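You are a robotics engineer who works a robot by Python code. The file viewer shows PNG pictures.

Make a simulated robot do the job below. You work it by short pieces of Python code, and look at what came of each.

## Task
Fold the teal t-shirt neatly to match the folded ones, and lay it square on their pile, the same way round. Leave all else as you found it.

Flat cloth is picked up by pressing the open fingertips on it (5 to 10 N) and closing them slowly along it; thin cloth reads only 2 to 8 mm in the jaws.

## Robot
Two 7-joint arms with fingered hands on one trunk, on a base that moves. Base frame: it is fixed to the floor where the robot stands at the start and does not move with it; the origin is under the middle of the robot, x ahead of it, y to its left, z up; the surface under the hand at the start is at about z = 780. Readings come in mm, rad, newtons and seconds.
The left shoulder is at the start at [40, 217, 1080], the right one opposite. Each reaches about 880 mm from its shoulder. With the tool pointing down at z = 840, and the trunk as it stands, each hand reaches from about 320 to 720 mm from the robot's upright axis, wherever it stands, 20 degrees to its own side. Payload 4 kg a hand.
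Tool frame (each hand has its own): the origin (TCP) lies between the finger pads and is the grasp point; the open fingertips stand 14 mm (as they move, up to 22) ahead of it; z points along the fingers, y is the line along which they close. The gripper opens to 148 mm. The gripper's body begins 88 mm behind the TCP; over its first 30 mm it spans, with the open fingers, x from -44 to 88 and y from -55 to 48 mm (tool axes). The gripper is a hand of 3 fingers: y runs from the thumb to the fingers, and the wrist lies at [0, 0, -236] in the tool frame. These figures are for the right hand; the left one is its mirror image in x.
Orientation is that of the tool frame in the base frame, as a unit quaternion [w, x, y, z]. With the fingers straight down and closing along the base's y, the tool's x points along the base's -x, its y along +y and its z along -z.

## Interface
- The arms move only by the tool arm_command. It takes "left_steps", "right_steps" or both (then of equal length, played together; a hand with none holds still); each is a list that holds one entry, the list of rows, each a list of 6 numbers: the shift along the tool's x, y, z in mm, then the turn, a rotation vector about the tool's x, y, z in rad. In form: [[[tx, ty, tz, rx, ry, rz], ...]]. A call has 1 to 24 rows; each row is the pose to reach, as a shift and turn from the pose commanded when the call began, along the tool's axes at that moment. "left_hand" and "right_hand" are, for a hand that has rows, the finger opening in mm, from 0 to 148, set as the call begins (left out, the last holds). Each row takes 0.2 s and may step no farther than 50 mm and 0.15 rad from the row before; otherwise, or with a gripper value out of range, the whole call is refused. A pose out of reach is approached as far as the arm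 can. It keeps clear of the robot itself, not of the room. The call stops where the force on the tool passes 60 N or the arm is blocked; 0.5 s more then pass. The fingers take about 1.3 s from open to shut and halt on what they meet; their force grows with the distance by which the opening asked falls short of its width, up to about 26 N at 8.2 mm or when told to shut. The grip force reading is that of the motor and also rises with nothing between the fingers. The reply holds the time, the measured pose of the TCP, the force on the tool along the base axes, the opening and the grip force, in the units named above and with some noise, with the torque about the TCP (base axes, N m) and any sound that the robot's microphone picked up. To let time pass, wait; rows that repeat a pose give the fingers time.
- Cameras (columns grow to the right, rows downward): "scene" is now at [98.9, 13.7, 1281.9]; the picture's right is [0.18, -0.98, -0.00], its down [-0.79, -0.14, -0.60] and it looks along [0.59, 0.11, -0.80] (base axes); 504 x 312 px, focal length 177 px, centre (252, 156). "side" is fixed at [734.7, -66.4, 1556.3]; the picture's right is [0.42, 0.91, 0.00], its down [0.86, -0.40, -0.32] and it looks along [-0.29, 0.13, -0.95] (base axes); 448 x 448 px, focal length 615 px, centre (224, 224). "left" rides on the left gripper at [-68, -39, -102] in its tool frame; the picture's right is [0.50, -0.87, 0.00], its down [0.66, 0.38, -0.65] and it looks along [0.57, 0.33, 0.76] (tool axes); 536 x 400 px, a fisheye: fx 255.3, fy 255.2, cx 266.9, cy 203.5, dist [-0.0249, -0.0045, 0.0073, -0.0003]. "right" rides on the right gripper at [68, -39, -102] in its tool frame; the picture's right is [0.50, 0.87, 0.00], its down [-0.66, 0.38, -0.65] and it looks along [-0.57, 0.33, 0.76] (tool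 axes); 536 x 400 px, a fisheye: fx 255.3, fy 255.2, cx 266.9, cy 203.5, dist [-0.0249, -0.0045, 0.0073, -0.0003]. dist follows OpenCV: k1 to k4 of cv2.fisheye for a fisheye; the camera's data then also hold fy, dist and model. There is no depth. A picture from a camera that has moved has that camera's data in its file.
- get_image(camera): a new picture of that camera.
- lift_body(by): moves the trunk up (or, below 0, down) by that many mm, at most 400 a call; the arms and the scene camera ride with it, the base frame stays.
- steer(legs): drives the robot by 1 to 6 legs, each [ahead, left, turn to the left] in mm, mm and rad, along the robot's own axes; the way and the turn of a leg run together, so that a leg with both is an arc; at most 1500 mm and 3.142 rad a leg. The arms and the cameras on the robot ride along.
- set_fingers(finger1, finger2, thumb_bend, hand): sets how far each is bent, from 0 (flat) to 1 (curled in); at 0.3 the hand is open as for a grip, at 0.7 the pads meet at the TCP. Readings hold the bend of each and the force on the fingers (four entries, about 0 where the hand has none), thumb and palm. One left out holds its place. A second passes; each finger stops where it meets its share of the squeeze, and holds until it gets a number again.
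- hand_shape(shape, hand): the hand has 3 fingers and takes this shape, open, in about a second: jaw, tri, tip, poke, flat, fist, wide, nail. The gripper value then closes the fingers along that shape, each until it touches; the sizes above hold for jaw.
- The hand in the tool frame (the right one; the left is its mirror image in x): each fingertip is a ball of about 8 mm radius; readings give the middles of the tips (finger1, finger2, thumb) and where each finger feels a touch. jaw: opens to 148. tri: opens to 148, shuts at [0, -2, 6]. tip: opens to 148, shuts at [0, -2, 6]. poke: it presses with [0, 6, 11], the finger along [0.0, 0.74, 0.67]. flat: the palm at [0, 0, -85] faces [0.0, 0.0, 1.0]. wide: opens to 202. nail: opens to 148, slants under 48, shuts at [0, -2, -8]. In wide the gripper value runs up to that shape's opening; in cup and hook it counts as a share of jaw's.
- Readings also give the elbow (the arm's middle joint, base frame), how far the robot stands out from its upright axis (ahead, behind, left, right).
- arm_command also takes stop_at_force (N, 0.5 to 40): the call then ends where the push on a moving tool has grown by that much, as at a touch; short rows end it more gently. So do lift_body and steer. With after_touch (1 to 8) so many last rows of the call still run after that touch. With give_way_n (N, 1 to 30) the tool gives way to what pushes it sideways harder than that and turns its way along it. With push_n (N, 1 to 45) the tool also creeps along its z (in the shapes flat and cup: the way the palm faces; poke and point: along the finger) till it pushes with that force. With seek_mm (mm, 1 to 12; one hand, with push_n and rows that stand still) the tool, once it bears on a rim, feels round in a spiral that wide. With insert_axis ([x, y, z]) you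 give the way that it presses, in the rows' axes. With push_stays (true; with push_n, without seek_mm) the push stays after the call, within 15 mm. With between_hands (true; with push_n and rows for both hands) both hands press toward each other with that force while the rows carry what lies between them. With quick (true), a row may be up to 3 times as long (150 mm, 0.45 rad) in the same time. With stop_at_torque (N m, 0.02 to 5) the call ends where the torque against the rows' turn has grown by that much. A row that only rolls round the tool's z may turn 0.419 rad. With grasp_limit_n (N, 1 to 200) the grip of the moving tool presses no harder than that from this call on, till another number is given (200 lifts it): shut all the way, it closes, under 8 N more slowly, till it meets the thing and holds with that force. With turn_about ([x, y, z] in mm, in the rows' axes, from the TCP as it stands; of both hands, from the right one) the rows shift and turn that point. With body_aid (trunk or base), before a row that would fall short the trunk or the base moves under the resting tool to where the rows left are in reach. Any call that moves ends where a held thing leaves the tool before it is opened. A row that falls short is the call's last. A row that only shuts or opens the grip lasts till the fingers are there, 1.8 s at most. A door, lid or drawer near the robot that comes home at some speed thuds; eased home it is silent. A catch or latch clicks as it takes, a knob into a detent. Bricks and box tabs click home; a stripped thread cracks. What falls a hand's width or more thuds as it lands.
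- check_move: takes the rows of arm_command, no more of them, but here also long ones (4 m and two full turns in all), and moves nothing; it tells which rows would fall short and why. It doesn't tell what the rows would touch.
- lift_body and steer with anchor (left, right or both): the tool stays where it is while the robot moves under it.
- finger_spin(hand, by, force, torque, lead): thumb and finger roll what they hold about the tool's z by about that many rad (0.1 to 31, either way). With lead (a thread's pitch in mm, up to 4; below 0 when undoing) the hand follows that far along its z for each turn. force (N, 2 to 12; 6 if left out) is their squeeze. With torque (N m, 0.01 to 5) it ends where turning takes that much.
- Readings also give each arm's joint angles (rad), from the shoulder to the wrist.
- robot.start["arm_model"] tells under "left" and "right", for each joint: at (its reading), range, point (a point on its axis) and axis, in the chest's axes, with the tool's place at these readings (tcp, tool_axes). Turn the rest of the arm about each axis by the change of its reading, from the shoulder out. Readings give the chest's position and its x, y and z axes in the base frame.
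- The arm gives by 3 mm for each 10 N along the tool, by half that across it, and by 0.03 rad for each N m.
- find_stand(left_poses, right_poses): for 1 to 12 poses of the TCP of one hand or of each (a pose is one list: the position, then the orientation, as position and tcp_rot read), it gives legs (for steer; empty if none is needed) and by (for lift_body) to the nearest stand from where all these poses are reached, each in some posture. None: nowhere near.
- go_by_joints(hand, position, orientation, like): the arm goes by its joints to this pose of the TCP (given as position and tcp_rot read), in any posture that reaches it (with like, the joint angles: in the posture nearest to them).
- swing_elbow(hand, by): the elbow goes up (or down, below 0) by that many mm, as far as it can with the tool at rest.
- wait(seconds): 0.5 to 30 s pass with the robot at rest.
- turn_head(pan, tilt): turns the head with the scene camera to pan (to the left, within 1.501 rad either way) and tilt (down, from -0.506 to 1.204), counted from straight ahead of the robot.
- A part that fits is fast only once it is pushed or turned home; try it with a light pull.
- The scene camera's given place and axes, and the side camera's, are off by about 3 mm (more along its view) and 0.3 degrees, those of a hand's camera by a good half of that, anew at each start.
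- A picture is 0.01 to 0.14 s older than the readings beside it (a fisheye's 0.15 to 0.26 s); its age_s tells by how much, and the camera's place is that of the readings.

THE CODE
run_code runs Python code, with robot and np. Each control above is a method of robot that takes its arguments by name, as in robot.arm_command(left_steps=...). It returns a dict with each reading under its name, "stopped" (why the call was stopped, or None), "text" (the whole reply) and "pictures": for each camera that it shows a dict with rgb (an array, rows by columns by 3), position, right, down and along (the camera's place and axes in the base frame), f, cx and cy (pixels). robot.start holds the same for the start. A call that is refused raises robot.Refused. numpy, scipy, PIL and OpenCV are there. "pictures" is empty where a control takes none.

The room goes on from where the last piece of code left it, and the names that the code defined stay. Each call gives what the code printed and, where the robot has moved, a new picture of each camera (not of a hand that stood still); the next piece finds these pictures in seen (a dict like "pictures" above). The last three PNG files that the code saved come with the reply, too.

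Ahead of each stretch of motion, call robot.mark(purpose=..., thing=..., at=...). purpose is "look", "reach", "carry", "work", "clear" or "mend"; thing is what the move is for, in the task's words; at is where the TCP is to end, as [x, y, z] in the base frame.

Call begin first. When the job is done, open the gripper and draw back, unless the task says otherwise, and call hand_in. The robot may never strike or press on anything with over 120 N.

Request:
begin()

```text
The code runs in /workdir/runs/start0.
clock: 0.0
left_position: [504.7, 232.2, 975.0]
left_tcp_rot: [0.0, 0.0, 1.0, -0.001]
left_contact_force: [-0.2, -0.4, -0.8]
left_wrist_torque: [0.04, 0.01, 0.0]
left_grip_width: 147.9
left_finger_force: 0.0
left_shape: jaw
left_bend: [0.3, 0.3, 0.3]
left_finger forces: [0.0, 0.1, 0.0, 0.1, 0.0, 0.0]
left_fingertips: [[-70.9, 41.2, 6.1], [70.8, 41.0, 6.4], [0.1, -81.7, 5.8]]
left_joint angles: [1.883, 0.731, -1.62, 1.672, -2.047, 2.107, -1.339]
left_elbow: [319.8, 436.6, 1169.7]
right_position: [439.9, -105.7, 989.7]
right_tcp_rot: [-0.001, -0.001, 1.0, 0.0]
right_contact_force: [0.1, -0.1, 0.3]
right_wrist_torque: [0.0, 0.01, -0.02]
right_grip_width: 148.0
right_finger_force: 0.1
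right_shape: jaw
right_bend: [0.3, 0.3, 0.3]
right_finger forces: [0.1, 0.1, 0.1, 0.1, 0.1, 0.1]
right_fingertips: [[71.1, 40.8, 5.9], [-71.4, 41.2, 5.8], [0.1, -81.7, 6.3]]
right_joint angles: [1.974, 0.517, -1.628, 1.871, -1.836, 1.957, 2.281]
right_elbow: [343.0, -370.2, 1207.8]
trunk travel left (down, up): [-250.0, 256.0]
robot x, y, heading: [5.0, -0.2, 0.003]
stands out: [601.0, 276.0, 507.0, 432.0]
chest position: [4.7, 0.8, 1078.9]
chest axes: [[1.0, 0.0, -0.0047], [0.0, 1.0, -0.0005], [0.0047, 0.0005, 1.0]]
head pan, tilt: [0.178, 0.925]
at 0 s; pictures: scene, right, left, side
```

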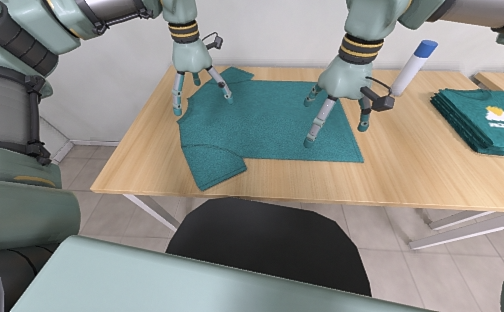

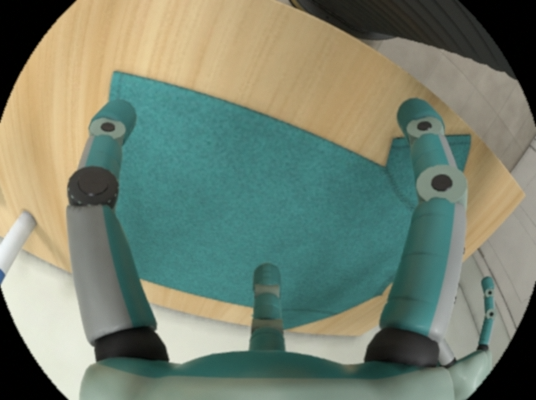

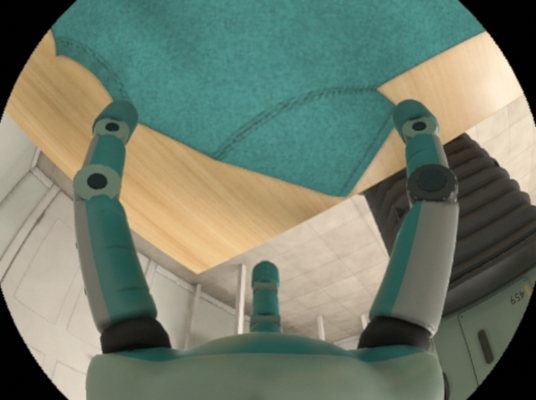

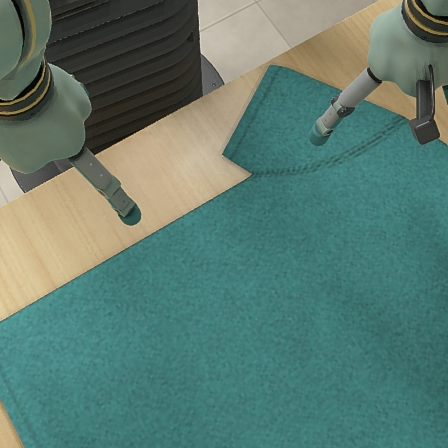

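```python
import numpy as np, cv2
from PIL import Image
print(robot.start.keys())
P=robot.start['pictures']
for k,v in P.items():
    print(k,{a:(b if a!='rgb' else b.shape) for a,b in v.items()})
def save(img,name,s=3):
    Image.fromarray(cv2.resize(np.asarray(img,dtype=np.uint8),None,fx=s,fy=s,interpolation=cv2.INTER_CUBIC)).save(name)
save(P['scene']['rgb'],'scene0.png',3)
print(robot.start['arm_model'])
print(robot.start['text'])
```

```text
dict_keys(['stopped', 'text', 'clock', 'left_position', 'left_tcp_rot', 'left_contact_force', 'left_wrist_torque', 'left_grip_width', 'left_finger_force', 'left_shape', 'left_bend', 'left_finger forces', 'left_fingertips', 'left_joint angles', 'left_elbow', 'right_position', 'right_tcp_rot', 'right_contact_force', 'right_wrist_torque', 'right_grip_width', 'right_finger_force', 'right_shape', 'right_bend', 'right_finger forces', 'right_fingertips', 'right_joint angles', 'right_elbow', 'trunk travel left (down, up)', 'robot x, y, heading', 'stands out', 'chest position', 'chest axes', 'head pan, tilt', 'pictures', 'arm_model'])
scene {'position': array([  98.9,   13.7, 1281.9]), 'right': array([ 1.766e-01, -9.843e-01, -3.000e-04]), 'down': array([-0.7886, -0.1413, -0.5984]), 'along': array([ 0.5889,  0.1059, -0.8012]), 'f': 176.9, 'cx': 252.0, 'cy': 156.0, 'age_s': 0.093, 'rgb': (312, 504, 3)}
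right {'position': array([ 373.3, -145.6, 1093.1]), 'right': array([-0.5017,  0.8651,  0.0028]), 'down': array([0.6562, 0.3783, 0.6529]), 'along': array([ 0.5638,  0.3294, -0.7574]), 'f': 255.3, 'cx': 266.9, 'cy': 203.5, 'fy': 255.2, 'dist': array([-0.0249, -0.0045,  0.0073, -0.0003]), 'model': 'fisheye', 'age_s': 0.197, 'rgb': (400, 536, 3)}
left {'position': array([ 572.5,  192. , 1075.6]), 'right': array([-0.4988, -0.8667,  0.0015]), 'down': array([-0.6555,  0.3784,  0.6535]), 'along': array([-0.567 ,  0.3251, -0.7569]), 'f': 255.3, 'cx': 266.9, 'cy': 203.5, 'fy': 255.2, 'dist': array([-0.0249, -0.0045,  0.0073, -0.0003]), 'model': 'fisheye', 'age_s': 0.203, 'rgb': (400, 536, 3)}
side {'position': array([ 734.7,  -66.4, 1556.3]), 'right': array([0.4192, 0.9079, 0.    ]), 'down': array([ 0.8602, -0.3972, -0.3197]), 'along': array([-0.2903,  0.134 , -0.9475]), 'f': 615.4, 'cx': 224.0, 'cy': 224.0, 'age_s': 0.086, 'rgb': (448, 448, 3)}
{'left': {'at': [1.88269, 0.73129, -1.61914, 1.67272, -2.0464, 2.10644, -1.33867], 'range': [[-1.15192, 2.96706], [-0.40143, 2.56563], [-2.56563, 2.56563], [0.03491, 2.51327], [-2.86234, 2.86234], [-2.86234, 2.86234], [-3.00197, 3.00197]], 'point': [[35.0, 145.9, 1.1], [35.0, 216.0, 1.1], [112.5, 289.2, 26.5], [312.8, 437.6, 90.7], [386.9, 383.5, 110.3], [495.3, 230.9, 136.2], [495.7, 230.9, 81.2]], 'axis': [[0.0, -1.0, -0.0005], [-0.3113, -0.0005, 0.9503], [-0.7073, -0.6677, -0.2321], [0.2803, 0.0364, -0.9592], [-0.5736, 0.8076, -0.1369], [0.1945, 0.8426, 0.5022], [-0.0084, -0.0005, 1.0]], 'slides': [False, False, False, False, False, False, False], 'tcp': [497.3, 231.0, -99.5], 'tool_axes': [[-1.0, -0.0006, -0.0084], [-0.0006, 1.0, 0.0005], [0.0084, 0.0005, -1.0]]}, 'right': {'at': [1.97327, 0.51679, -1.62822, 1.87117, -1.83626, 1.95582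, 2.28184], 'range': [[-1.15192, 2.96706], [-0.40143, 2.56563], [-2.56563, 2.56563], [0.03491, 2.51327], [-2.86234, 2.86234], [-2.86234, 2.86234], [-3.00197, 3.00197]], 'point': [[35.0, -146.9, 0.9], [35.0, -217.1, 0.9], [122.4, -271.2, 38.6], [340.9, -371.5, 130.8], [387.4, -291.3, 145.1], [428.6, -107.0, 151.7], [429.0, -106.9, 96.7]], 'axis': [[0.0, -1.0, -0.0005], [0.396, 0.0004, -0.9183], [0.7984, -0.4942, 0.344], [-0.3693, 0.0494, 0.928], [0.218, 0.9753, 0.0348], [-0.5619, 0.6564, -0.5034], [0.0077, 0.0017, -1.0]], 'slides': [False, False, False, False, False, False, False], 'tcp': [430.4, -106.6, -84.0], 'tool_axes': [[-1.0, -0.0009, -0.0077], [-0.0009, 1.0, 0.0017], [0.0077, 0.0017, -1.0]]}}
clock: 0.0
left_position: [504.7, 232.2, 975.0]
left_tcp_rot: [0.0, 0.0, 1.0, -0.001]
left_contact_force: [-0.2, -0.4, -0.8]
left_wrist_torque: [0.04, 0.01, 0.0]
left_grip_width: 147.9
left_finger_force: 0.0
left_shape: jaw
left_bend: [0.3, 0.3, 0.3]
left_finger forces: [0.0, 0.1, 0.0, 0.1, 0.0, 0.0]
left_fingertips: [[-70.9, 41.2, 6.1], [70.8, 41.0, 6.4], [0.1, -81.7, 5.8]]
left_joint angles: [1.883, 0.731, -1.62, 1.672, -2.047, 2.107, -1.339]
left_elbow: [319.8, 436.6, 1169.7]
right_position: [439.9, -105.7, 989.7]
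right_tcp_rot: [-0.001, -0.001, 1.0, 0.0]
right_contact_force: [0.1, -0.1, 0.3]
right_wrist_torque: [0.0, 0.01, -0.02]
right_grip_width: 148.0
right_finger_force: 0.1
right_shape: jaw
right_bend: [0.3, 0.3, 0.3]
right_finger forces: [0.1, 0.1, 0.1, 0.1, 0.1, 0.1]
right_fingertips: [[71.1, 40.8, 5.9], [-71.4, 41.2, 5.8], [0.1, -81.7, 6.3]]
right_joint angles: [1.974, 0.517, -1.628, 1.871, -1.836, 1.957, 2.281]
right_elbow: [343.0, -370.2, 1207.8]
trunk travel left (down, up): [-250.0, 256.0]
robot x, y, heading: [5.0, -0.2, 0.003]
stands out: [601.0, 276.0, 507.0, 432.0]
chest position: [4.7, 0.8, 1078.9]
chest axes: [[1.0, 0.0, -0.0047], [0.0, 1.0, -0.0005], [0.0047, 0.0005, 1.0]]
head pan, tilt: [0.178, 0.925]
at 0 s; pictures: scene0.png
```

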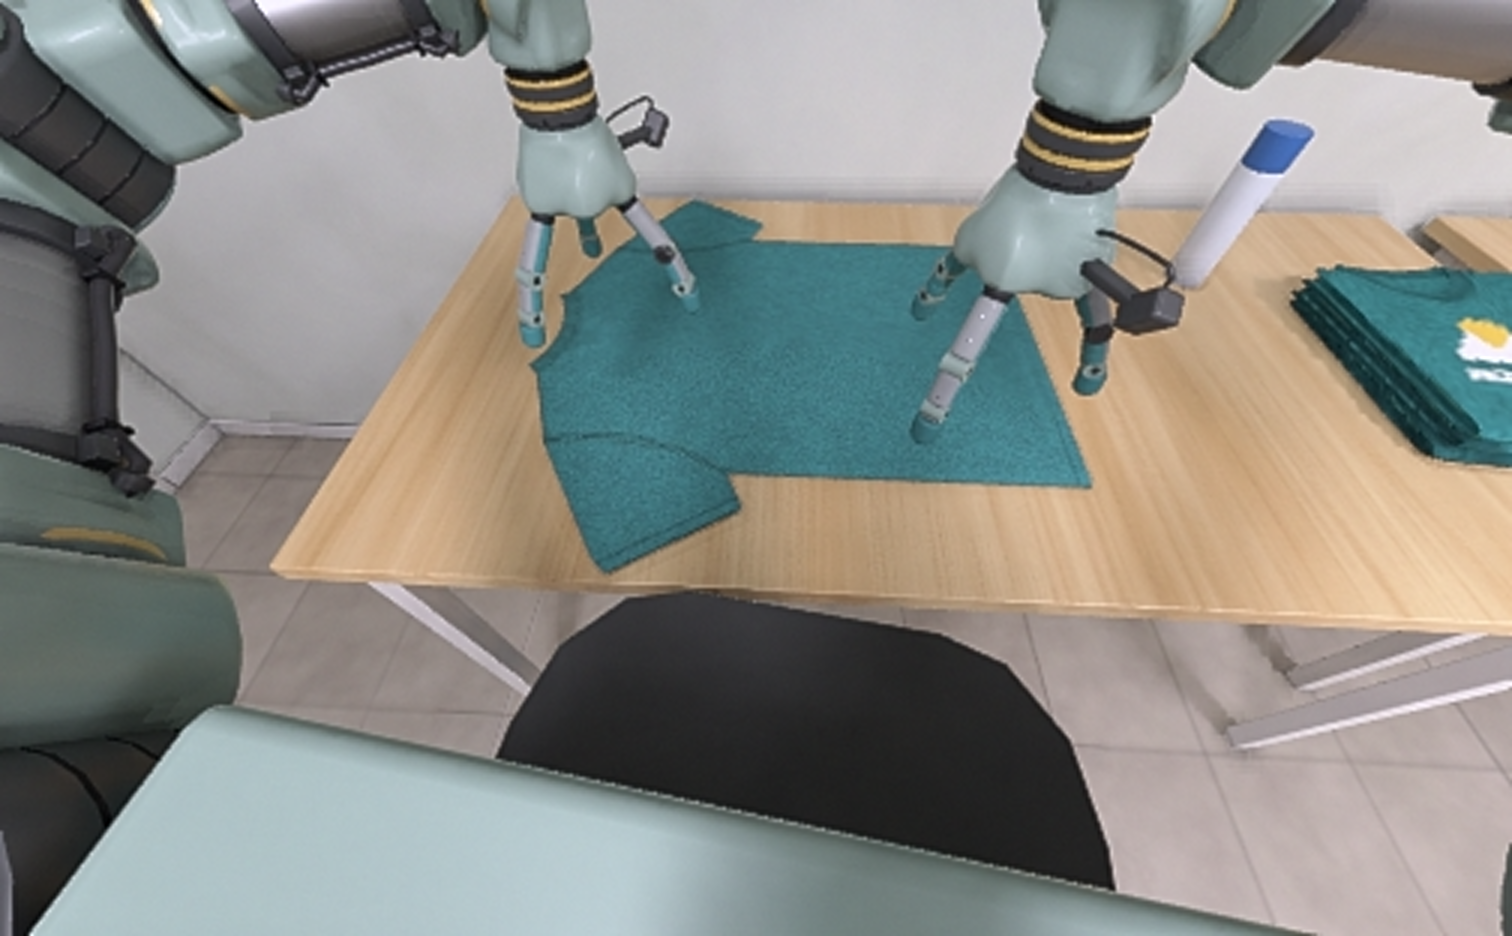

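```python
def ray(c,u,v):
    x=(u-c['cx'])/c['f']; y=(v-c['cy'])/c.get('fy',c['f'])
    if c.get('model')=='fisheye':
        thd=np.hypot(x,y); th=thd; k=c['dist']
        for _ in range(20):
            th=thd/(1+k[0]*th**2+k[1]*th**4+k[2]*th**6+k[3]*th**8)
        if thd<1e-9: d=np.array([0,0,1.])
        else: d=np.array([np.sin(th)*x/thd,np.sin(th)*y/thd,np.cos(th)])
    else: d=np.array([x,y,1.])
    return d[0]*np.array(c['right'])+d[1]*np.array(c['down'])+d[2]*np.array(c['along'])
def hit(c,u,v,z=780):
    d=ray(c,u,v); p=np.array(c['position']); return p+d*(z-p[2])/d[2]
def proj(c,Pt):
    Pt=np.asarray(Pt,float); q=Pt-np.array(c['position'])
    X=q@np.array(c['right']);Y=q@np.array(c['down']);Z=q@np.array(c['along'])
    if c.get('model')=='fisheye':
        r=np.hypot(X,Y)+1e-9; th=np.arctan2(r,Z); k=c['dist']
        thd=th*(1+k[0]*th**2+k[1]*th**4+k[2]*th**6+k[3]*th**8)
        return np.stack([c['cx']+c['f']*thd*X/r,c['cy']+c['fy']*thd*Y/r],-1)
    Z=np.where(Z<1,np.nan,Z)
    return np.stack([c['cx']+c['f']*X/Z,c['cy']+c['f']*Y/Z],-1)
def ortho(c,x0,x1,y0,y1,z=780,s=1.0,name=None,grid=50):
    # picture: up=+x, left=+y
    xs=np.arange(x1,x0,-1/s); ys=np.arange(y1,y0,-1/s)
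    X,Y=np.meshgrid(xs,ys,indexing='ij')
    uv=proj(c,np.stack([X,Y,np.full_like(X,z)],-1))
    uv=np.nan_to_num(uv,nan=-10).astype(np.float32)
    im=cv2.remap(np.asarray(c['rgb'],dtype=np.uint8),uv[...,0],uv[...,1],cv2.INTER_CUBIC)
    im=np.ascontiguousarray(im)
    if grid:
        ov=im.copy()
        for x in range(int(np.ceil(x0/grid)*grid),int(x1),grid):
            r=int(round((x1-x)*s)); cv2.line(ov,(0,r),(im.shape[1],r),(255,255,255),1)
        for y in range(int(np.ceil(y0/grid)*grid),int(y1),grid):
            q=int(round((y1-y)*s)); cv2.line(ov,(q,0),(q,im.shape[0]),(255,255,255),1)
        im=cv2.addWeighted(ov,0.25,im,0.75,0)
        for x in range(int(np.ceil(x0/grid)*grid),int(x1),grid):
            r=int(round((x1-x)*s)); cv2.putText(im,str(x),(2,r-2),cv2.FONT_HERSHEY_SIMPLEX,0.4,(255,0,0),1)
        for y in range(int(np.ceil(y0/grid)*grid),int(y1),grid):
            q=int(round((y1-y)*s)); cv2.putText(im,str(y),(q+2,12),cv2.FONT_HERSHEY_SIMPLEX,0.4,(255,0,0),1)
    if name: Image.fromarray(im).save(name)
    return im
ortho(P['scene'],200,950,-800,600,s=1.1,name='o0.png')
robot.mark(purpose='look',thing='pile of folded t-shirts',at=[440,-106,990])
r=robot.turn_head(pan=-0.75,tilt=0.8)
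print(r['text'])
S1=r['pictures'].get('scene') or robot.get_image(camera='scene')['pictures']['scene']
save(S1['rgb'],'scene1.png',3)
ortho(S1,200,950,-1100,300,s=1.1,name='o1.png')
```

```text
clock: 1.6
left_position: [504.9, 232.5, 974.6]
left_tcp_rot: [0.0, 0.0, 1.0, -0.002]
left_contact_force: [-0.5, 0.8, -0.6]
left_wrist_torque: [0.05, 0.0, -0.01]
left_grip_width: 147.9
left_finger_force: 0.1
left_shape: jaw
left_bend: [0.3, 0.3, 0.3]
left_finger forces: [0.0, 0.1, 0.1, 0.1, 0.0, 0.1]
left_fingertips: [[-70.9, 41.2, 6.1], [70.8, 41.0, 6.4], [0.1, -81.7, 5.8]]
left_joint angles: [1.881, 0.731, -1.62, 1.67, -2.046, 2.107, -1.34]
left_elbow: [317.3, 437.3, 1166.2]
right_position: [440.2, -105.4, 989.5]
right_tcp_rot: [-0.002, -0.001, 1.0, 0.0]
right_contact_force: [-0.4, -0.1, -0.4]
right_wrist_torque: [0.0, -0.02, -0.02]
right_grip_width: 148.0
right_finger_force: 0.1
right_shape: jaw
right_bend: [0.3, 0.3, 0.3]
right_finger forces: [0.1, 0.0, 0.0, 0.0, 0.0, 0.1]
right_fingertips: [[71.1, 40.8, 5.9], [-71.4, 41.2, 5.8], [0.1, -81.7, 6.3]]
right_joint angles: [1.972, 0.515, -1.628, 1.869, -1.836, 1.957, 2.281]
right_elbow: [345.8, -367.7, 1208.3]
trunk travel left (down, up): [-250.0, 256.0]
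robot x, y, heading: [5.0, -0.2, 0.003]
stands out: [601.0, 276.0, 508.0, 431.0]
chest position: [4.7, 0.8, 1078.9]
chest axes: [[1.0, 0.0, -0.0047], [0.0, 1.0, -0.0005], [0.0047, 0.0005, 1.0]]
head pan, tilt: [-0.75, 0.798]
at 2 s; pictures: scene, side, o0.png, scene1.png, o1.png
```

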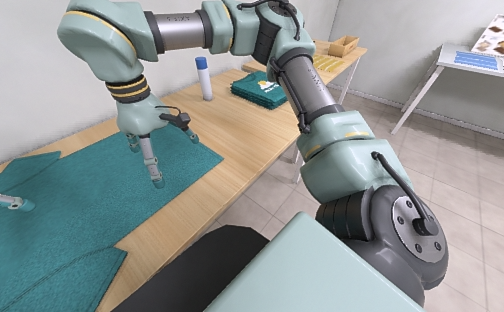

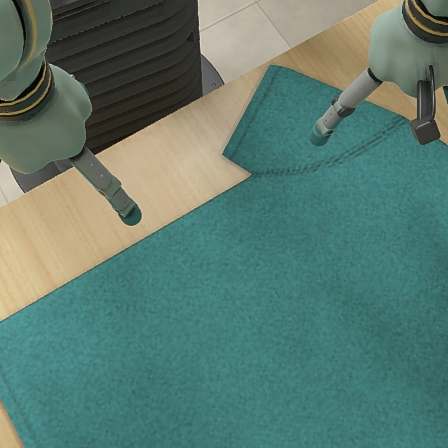

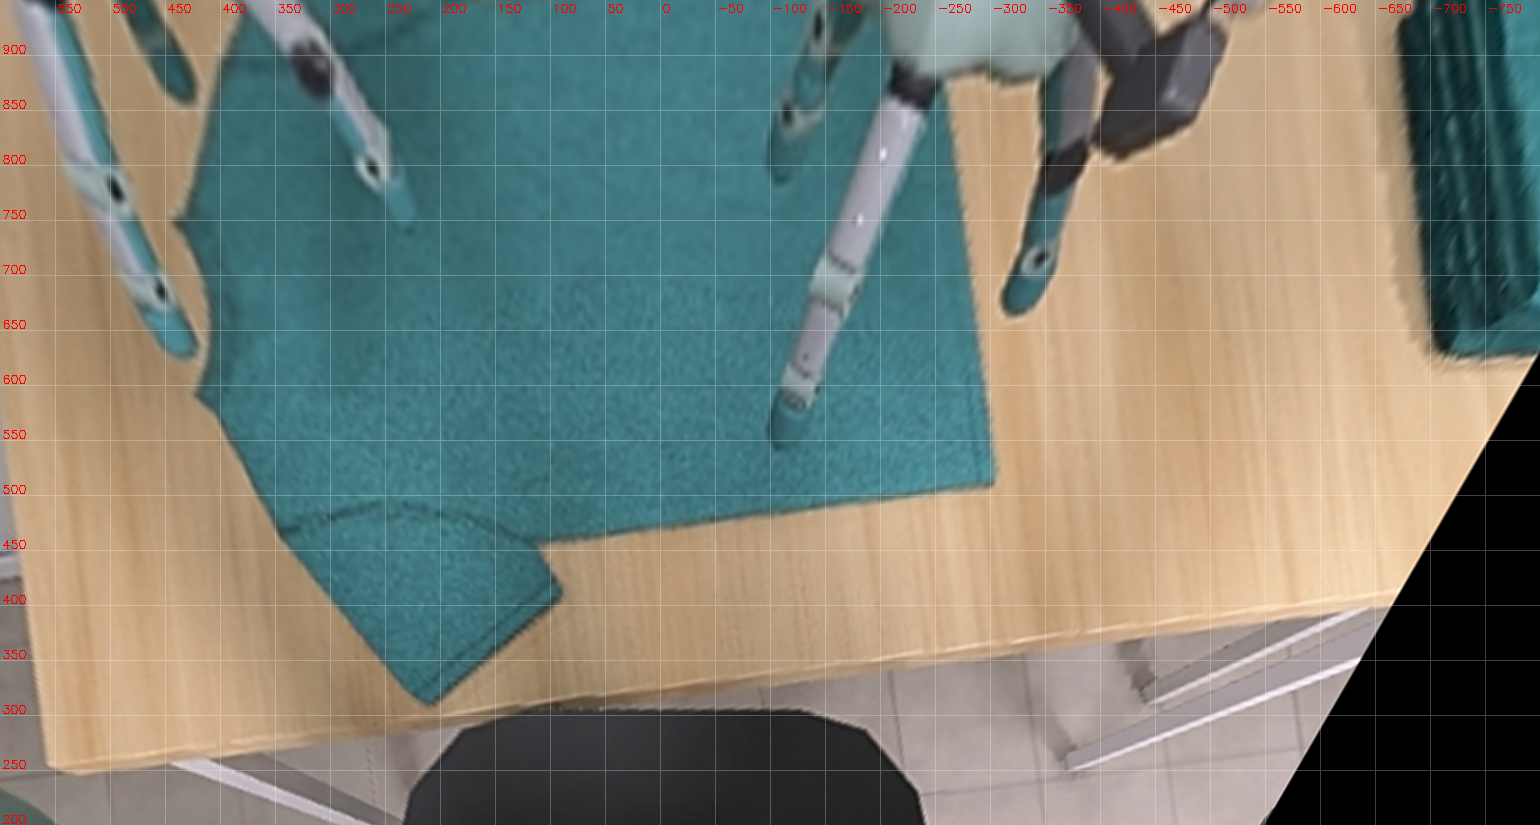

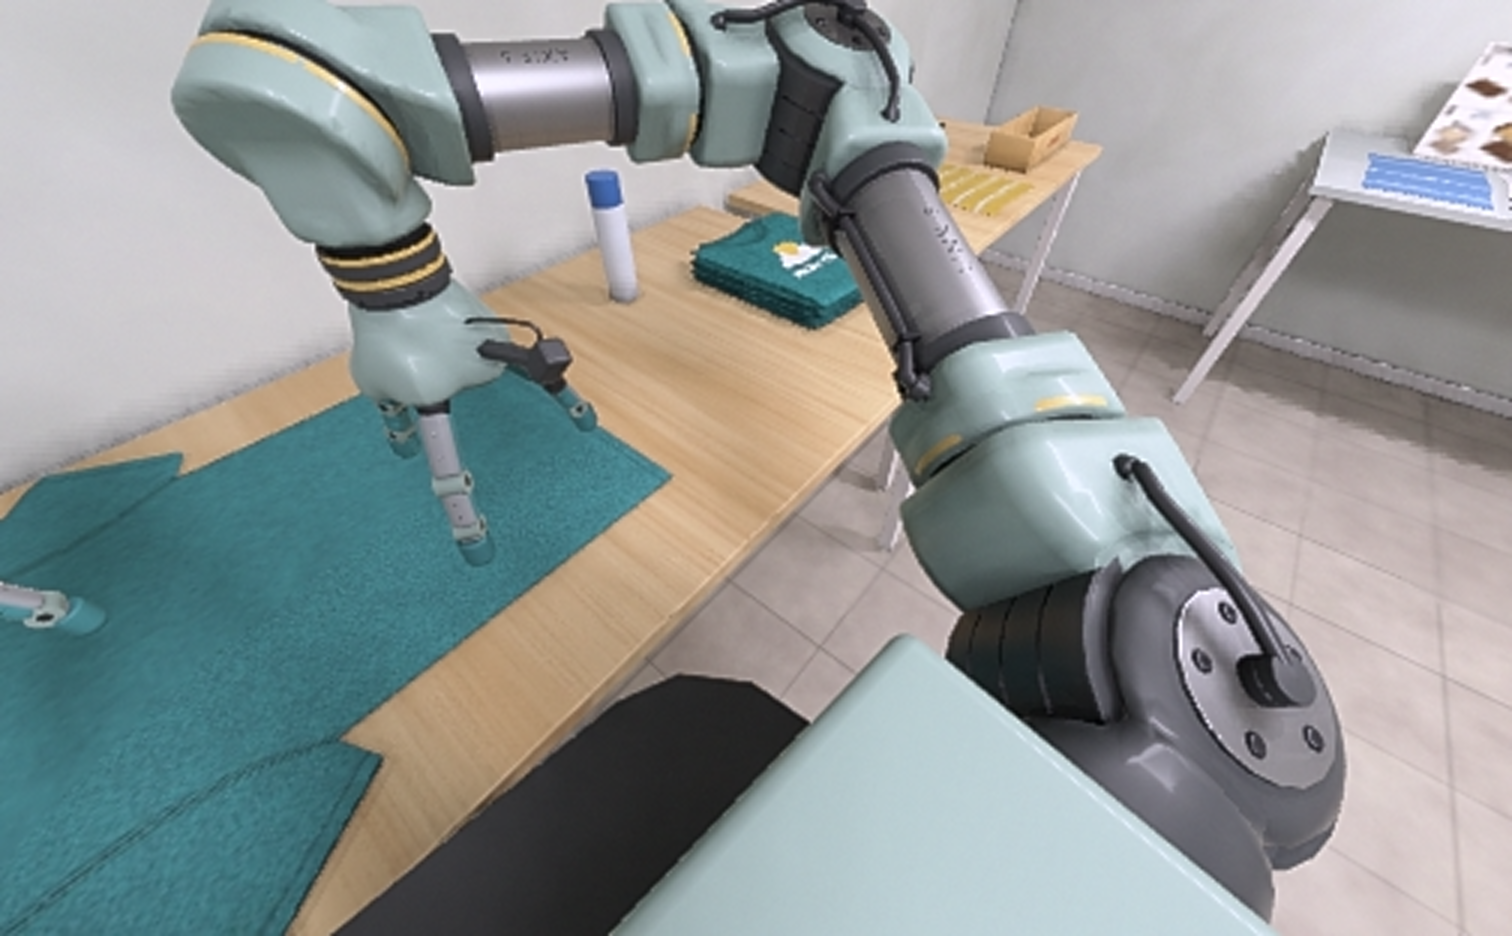

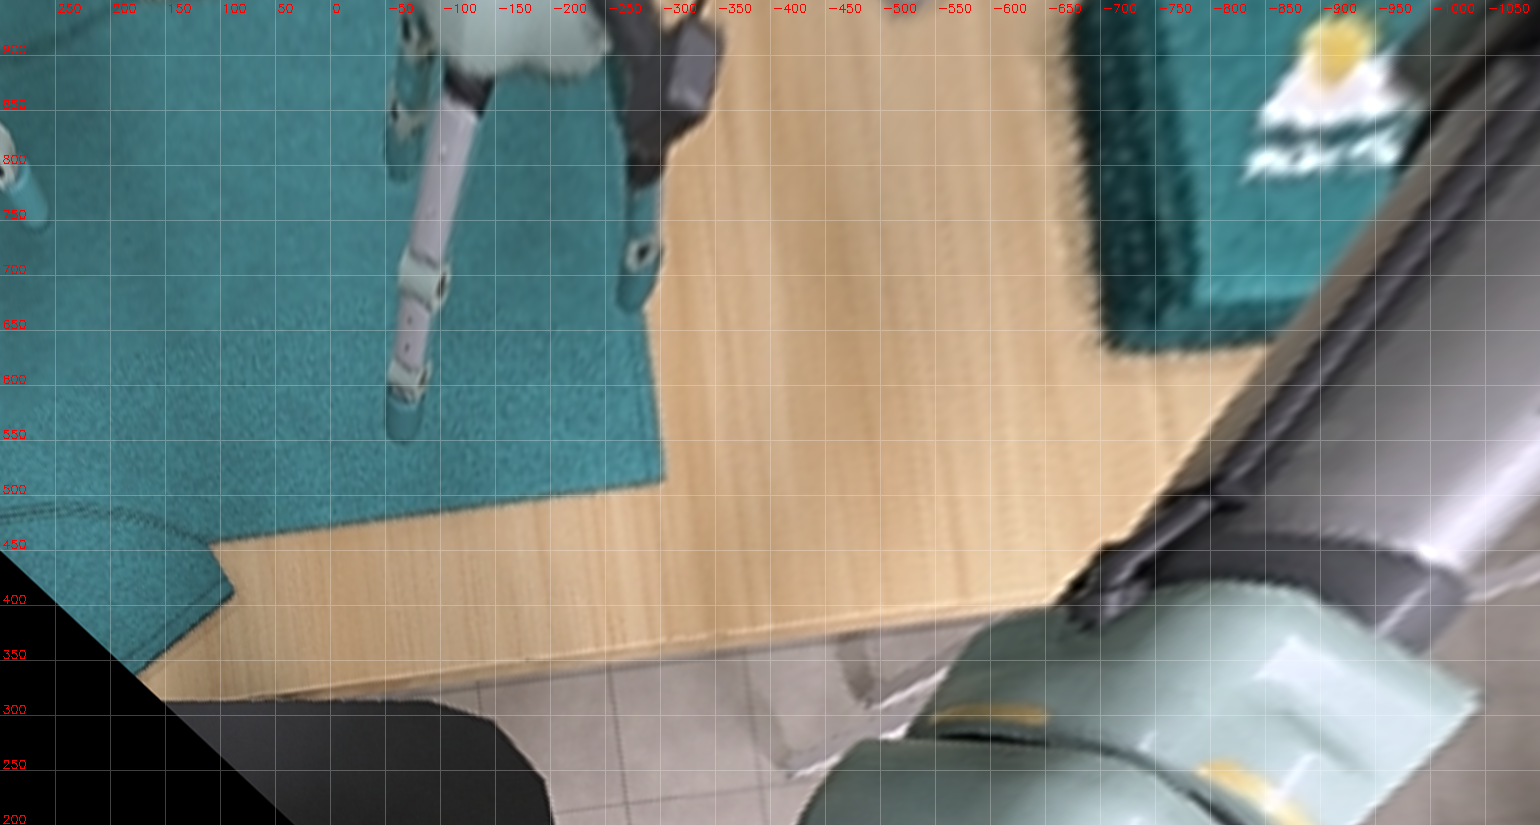

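```python
ortho(P['scene'],200,1250,-900,650,s=0.95,name='o0.png')
def crop(c,u0,u1,v0,v1,name,s=8):
    save(np.asarray(c['rgb'])[v0:v1,u0:u1],name,s)
crop(P['scene'],404,504,50,170,'c0.png',9)
crop(S1,185,305,45,125,'c1.png',11)
```

```text
at 2 s; pictures: o0.png, c0.png, c1.png
```

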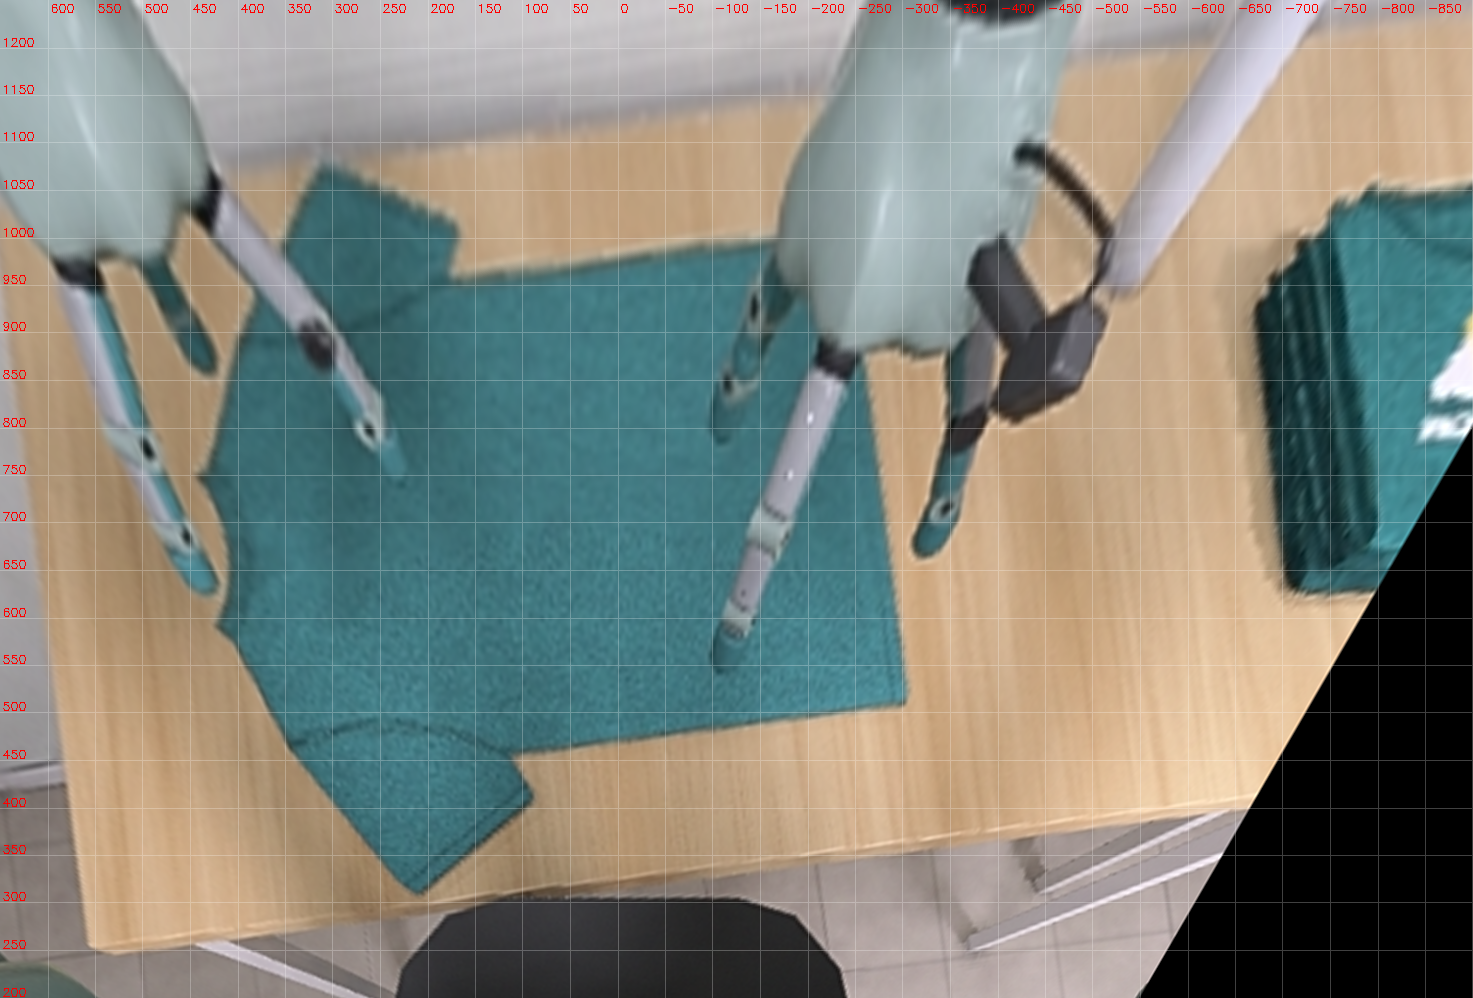

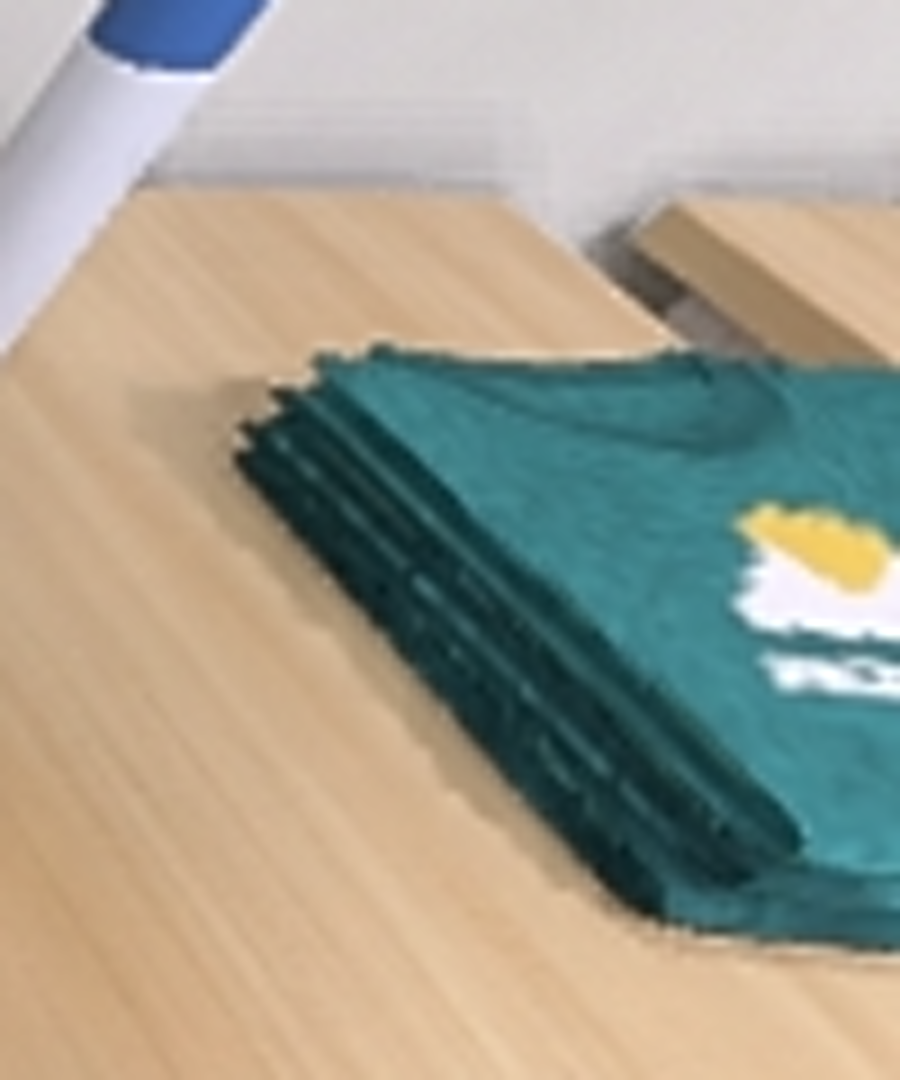

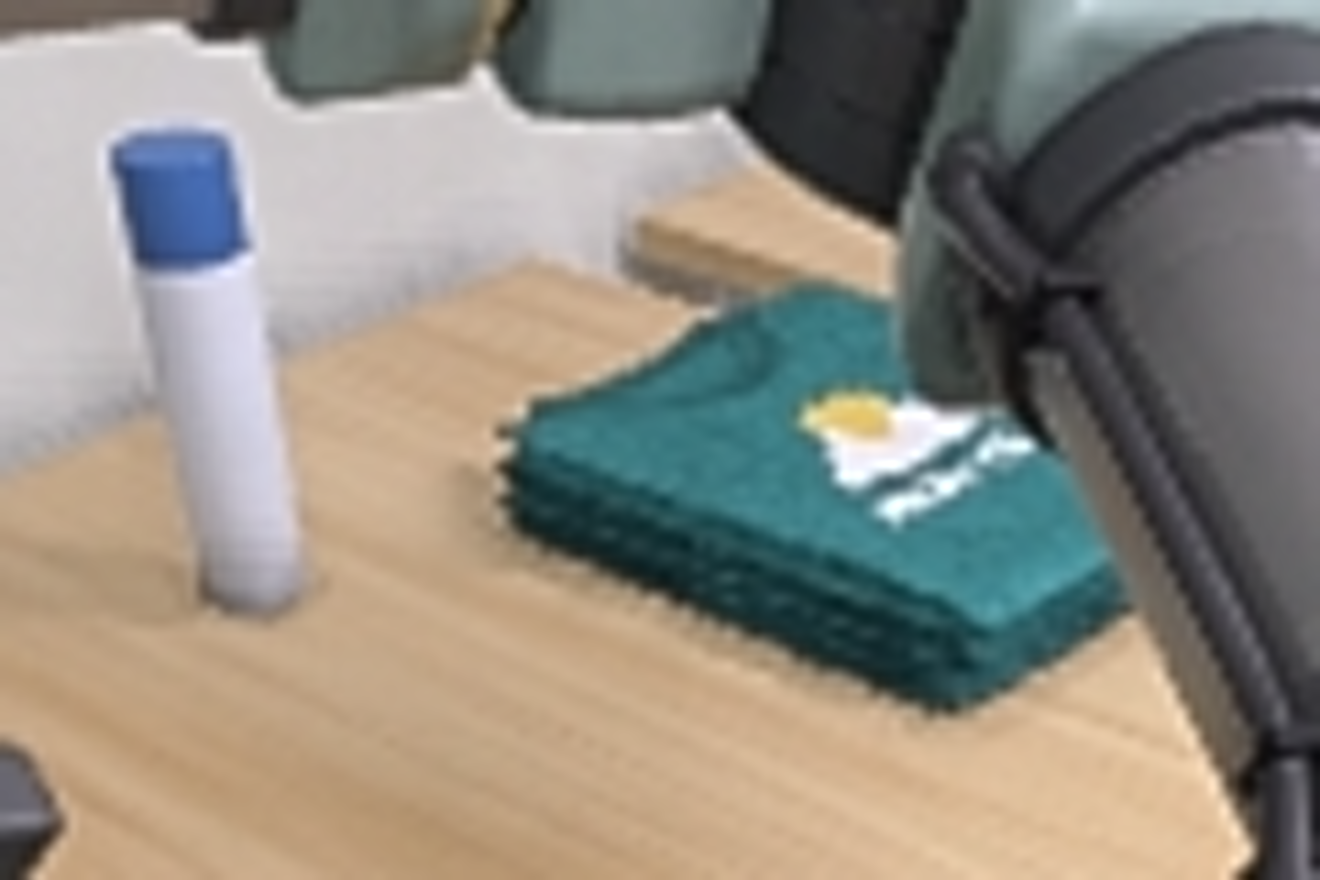

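```python
import time
print(S1['position'],S1['along'])
TH=0.129
def wu(p):
    p=np.asarray(p,float); return np.array([p[0]*np.cos(TH)+p[1]*np.sin(TH),-p[0]*np.sin(TH)+p[1]*np.cos(TH)]+list(p[2:]))
def xy(q):
    q=np.asarray(q,float); return np.array([q[0]*np.cos(TH)-q[1]*np.sin(TH),q[0]*np.sin(TH)+q[1]*np.cos(TH)]+list(q[2:]))
def tcam(c):
    d=dict(c)
    for k in ('position','right','down','along'): d[k]=wu(c[k])
    return d
def cp(u,v,u0,v0,s): return (u0+(u+0.5)/s-0.5, v0+(v+0.5)/s-0.5)
for z in (780,815,825,835):
    print(z)
    for n,(u,v) in dict(botNL=(950,712),botFL=(512,520),topNL=(990,630),topFL=(515,428),neckL=(545,400),neckR=(725,312),topFR=(830,285),sun=(848,415)).items():
        print('  S1',n,wu(hit(S1,*cp(u,v,185,45,11),z)).round(0))
    for n,(u,v) in dict(botNL=(665,922),botFL=(238,460),topNL=(805,855),topFL=(322,360),neckL=(382,347),neckR=(690,352)).items():
        print('  S0',n,wu(hit(P['scene'],*cp(u,v,404,50,9),z)).round(0))
save(P['side']['rgb'],'side0.png',3)
ortho(tcam(P['side']),250,900,-450,400,s=1.6,name='oside.png')
ortho(tcam(P['right']),250,1200,-700,600,s=1.1,name='oright.png')
```

```text
[  85.   -54.5 1291.8] [ 0.5069 -0.4766 -0.7182]
780
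  S1 botNL [ 538. -785.  780.]
  S1 botFL [ 845. -793.  780.]
  S1 topNL [ 568. -864.  780.]
  S1 topFL [ 927. -880.  780.]
  S1 neckL [ 941. -921.  780.]
  S1 neckR [  945. -1100.   780.]
  S1 topFR [  921. -1183.   780.]
  S1 sun [  784. -1025.   780.]
  S0 botNL [ 531. -791.  780.]
  S0 botFL [ 832. -786.  780.]
  S0 topNL [ 571. -873.  780.]
  S0 topFL [ 926. -881.  780.]
  S0 neckL [ 941. -922.  780.]
  S0 neckR [  944. -1088.   780.]
815
  S1 botNL [ 506. -736.  815.]
  S1 botFL [ 792. -743.  815.]
  S1 topNL [ 534. -810.  815.]
  S1 topFL [ 869. -824.  815.]
  S1 neckL [ 882. -862.  815.]
  S1 neckR [  886. -1029.   815.]
  S1 topFR [  863. -1107.   815.]
  S1 sun [ 736. -959.  815.]
  S0 botNL [ 501. -735.  815.]
  S0 botFL [ 781. -732.  815.]
  S0 topNL [ 538. -813.  815.]
  S0 topFL [ 869. -820.  815.]
  S0 neckL [ 882. -857.  815.]
  S0 neckR [  885. -1012.   815.]
825
  S1 botNL [ 497. -722.  825.]
  S1 botFL [ 777. -729.  825.]
  S1 topNL [ 525. -794.  825.]
  S1 topFL [ 853. -808.  825.]
  S1 neckL [ 865. -846.  825.]
  S1 neckR [  869. -1009.   825.]
  S1 topFR [  846. -1085.   825.]
  S1 sun [ 722. -940.  825.]
  S0 botNL [ 493. -720.  825.]
  S0 botFL [ 767. -716.  825.]
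  S0 topNL [ 528. -795.  825.]
  S0 topFL [ 852. -802.  825.]
  S0 neckL [ 865. -839.  825.]
  S0 neckR [ 868. -990.  825.]
835
  S1 botNL [ 488. -708.  835.]
  S1 botFL [ 762. -714.  835.]
  S1 topNL [ 515. -778.  835.]
  S1 topFL [ 836. -792.  835.]
  S1 neckL [ 848. -829.  835.]
  S1 neckR [ 852. -989.  835.]
  S1 topFR [  830. -1063.   835.]
  S1 sun [ 708. -922.  835.]
  S0 botNL [ 484. -704.  835.]
  S0 botFL [ 752. -700.  835.]
  S0 topNL [ 519. -778.  835.]
  S0 topFL [ 836. -785.  835.]
  S0 neckL [ 848. -821.  835.]
  S0 neckR [ 851. -968.  835.]
at 2 s; pictures: side0.png, oside.png, oright.png
```

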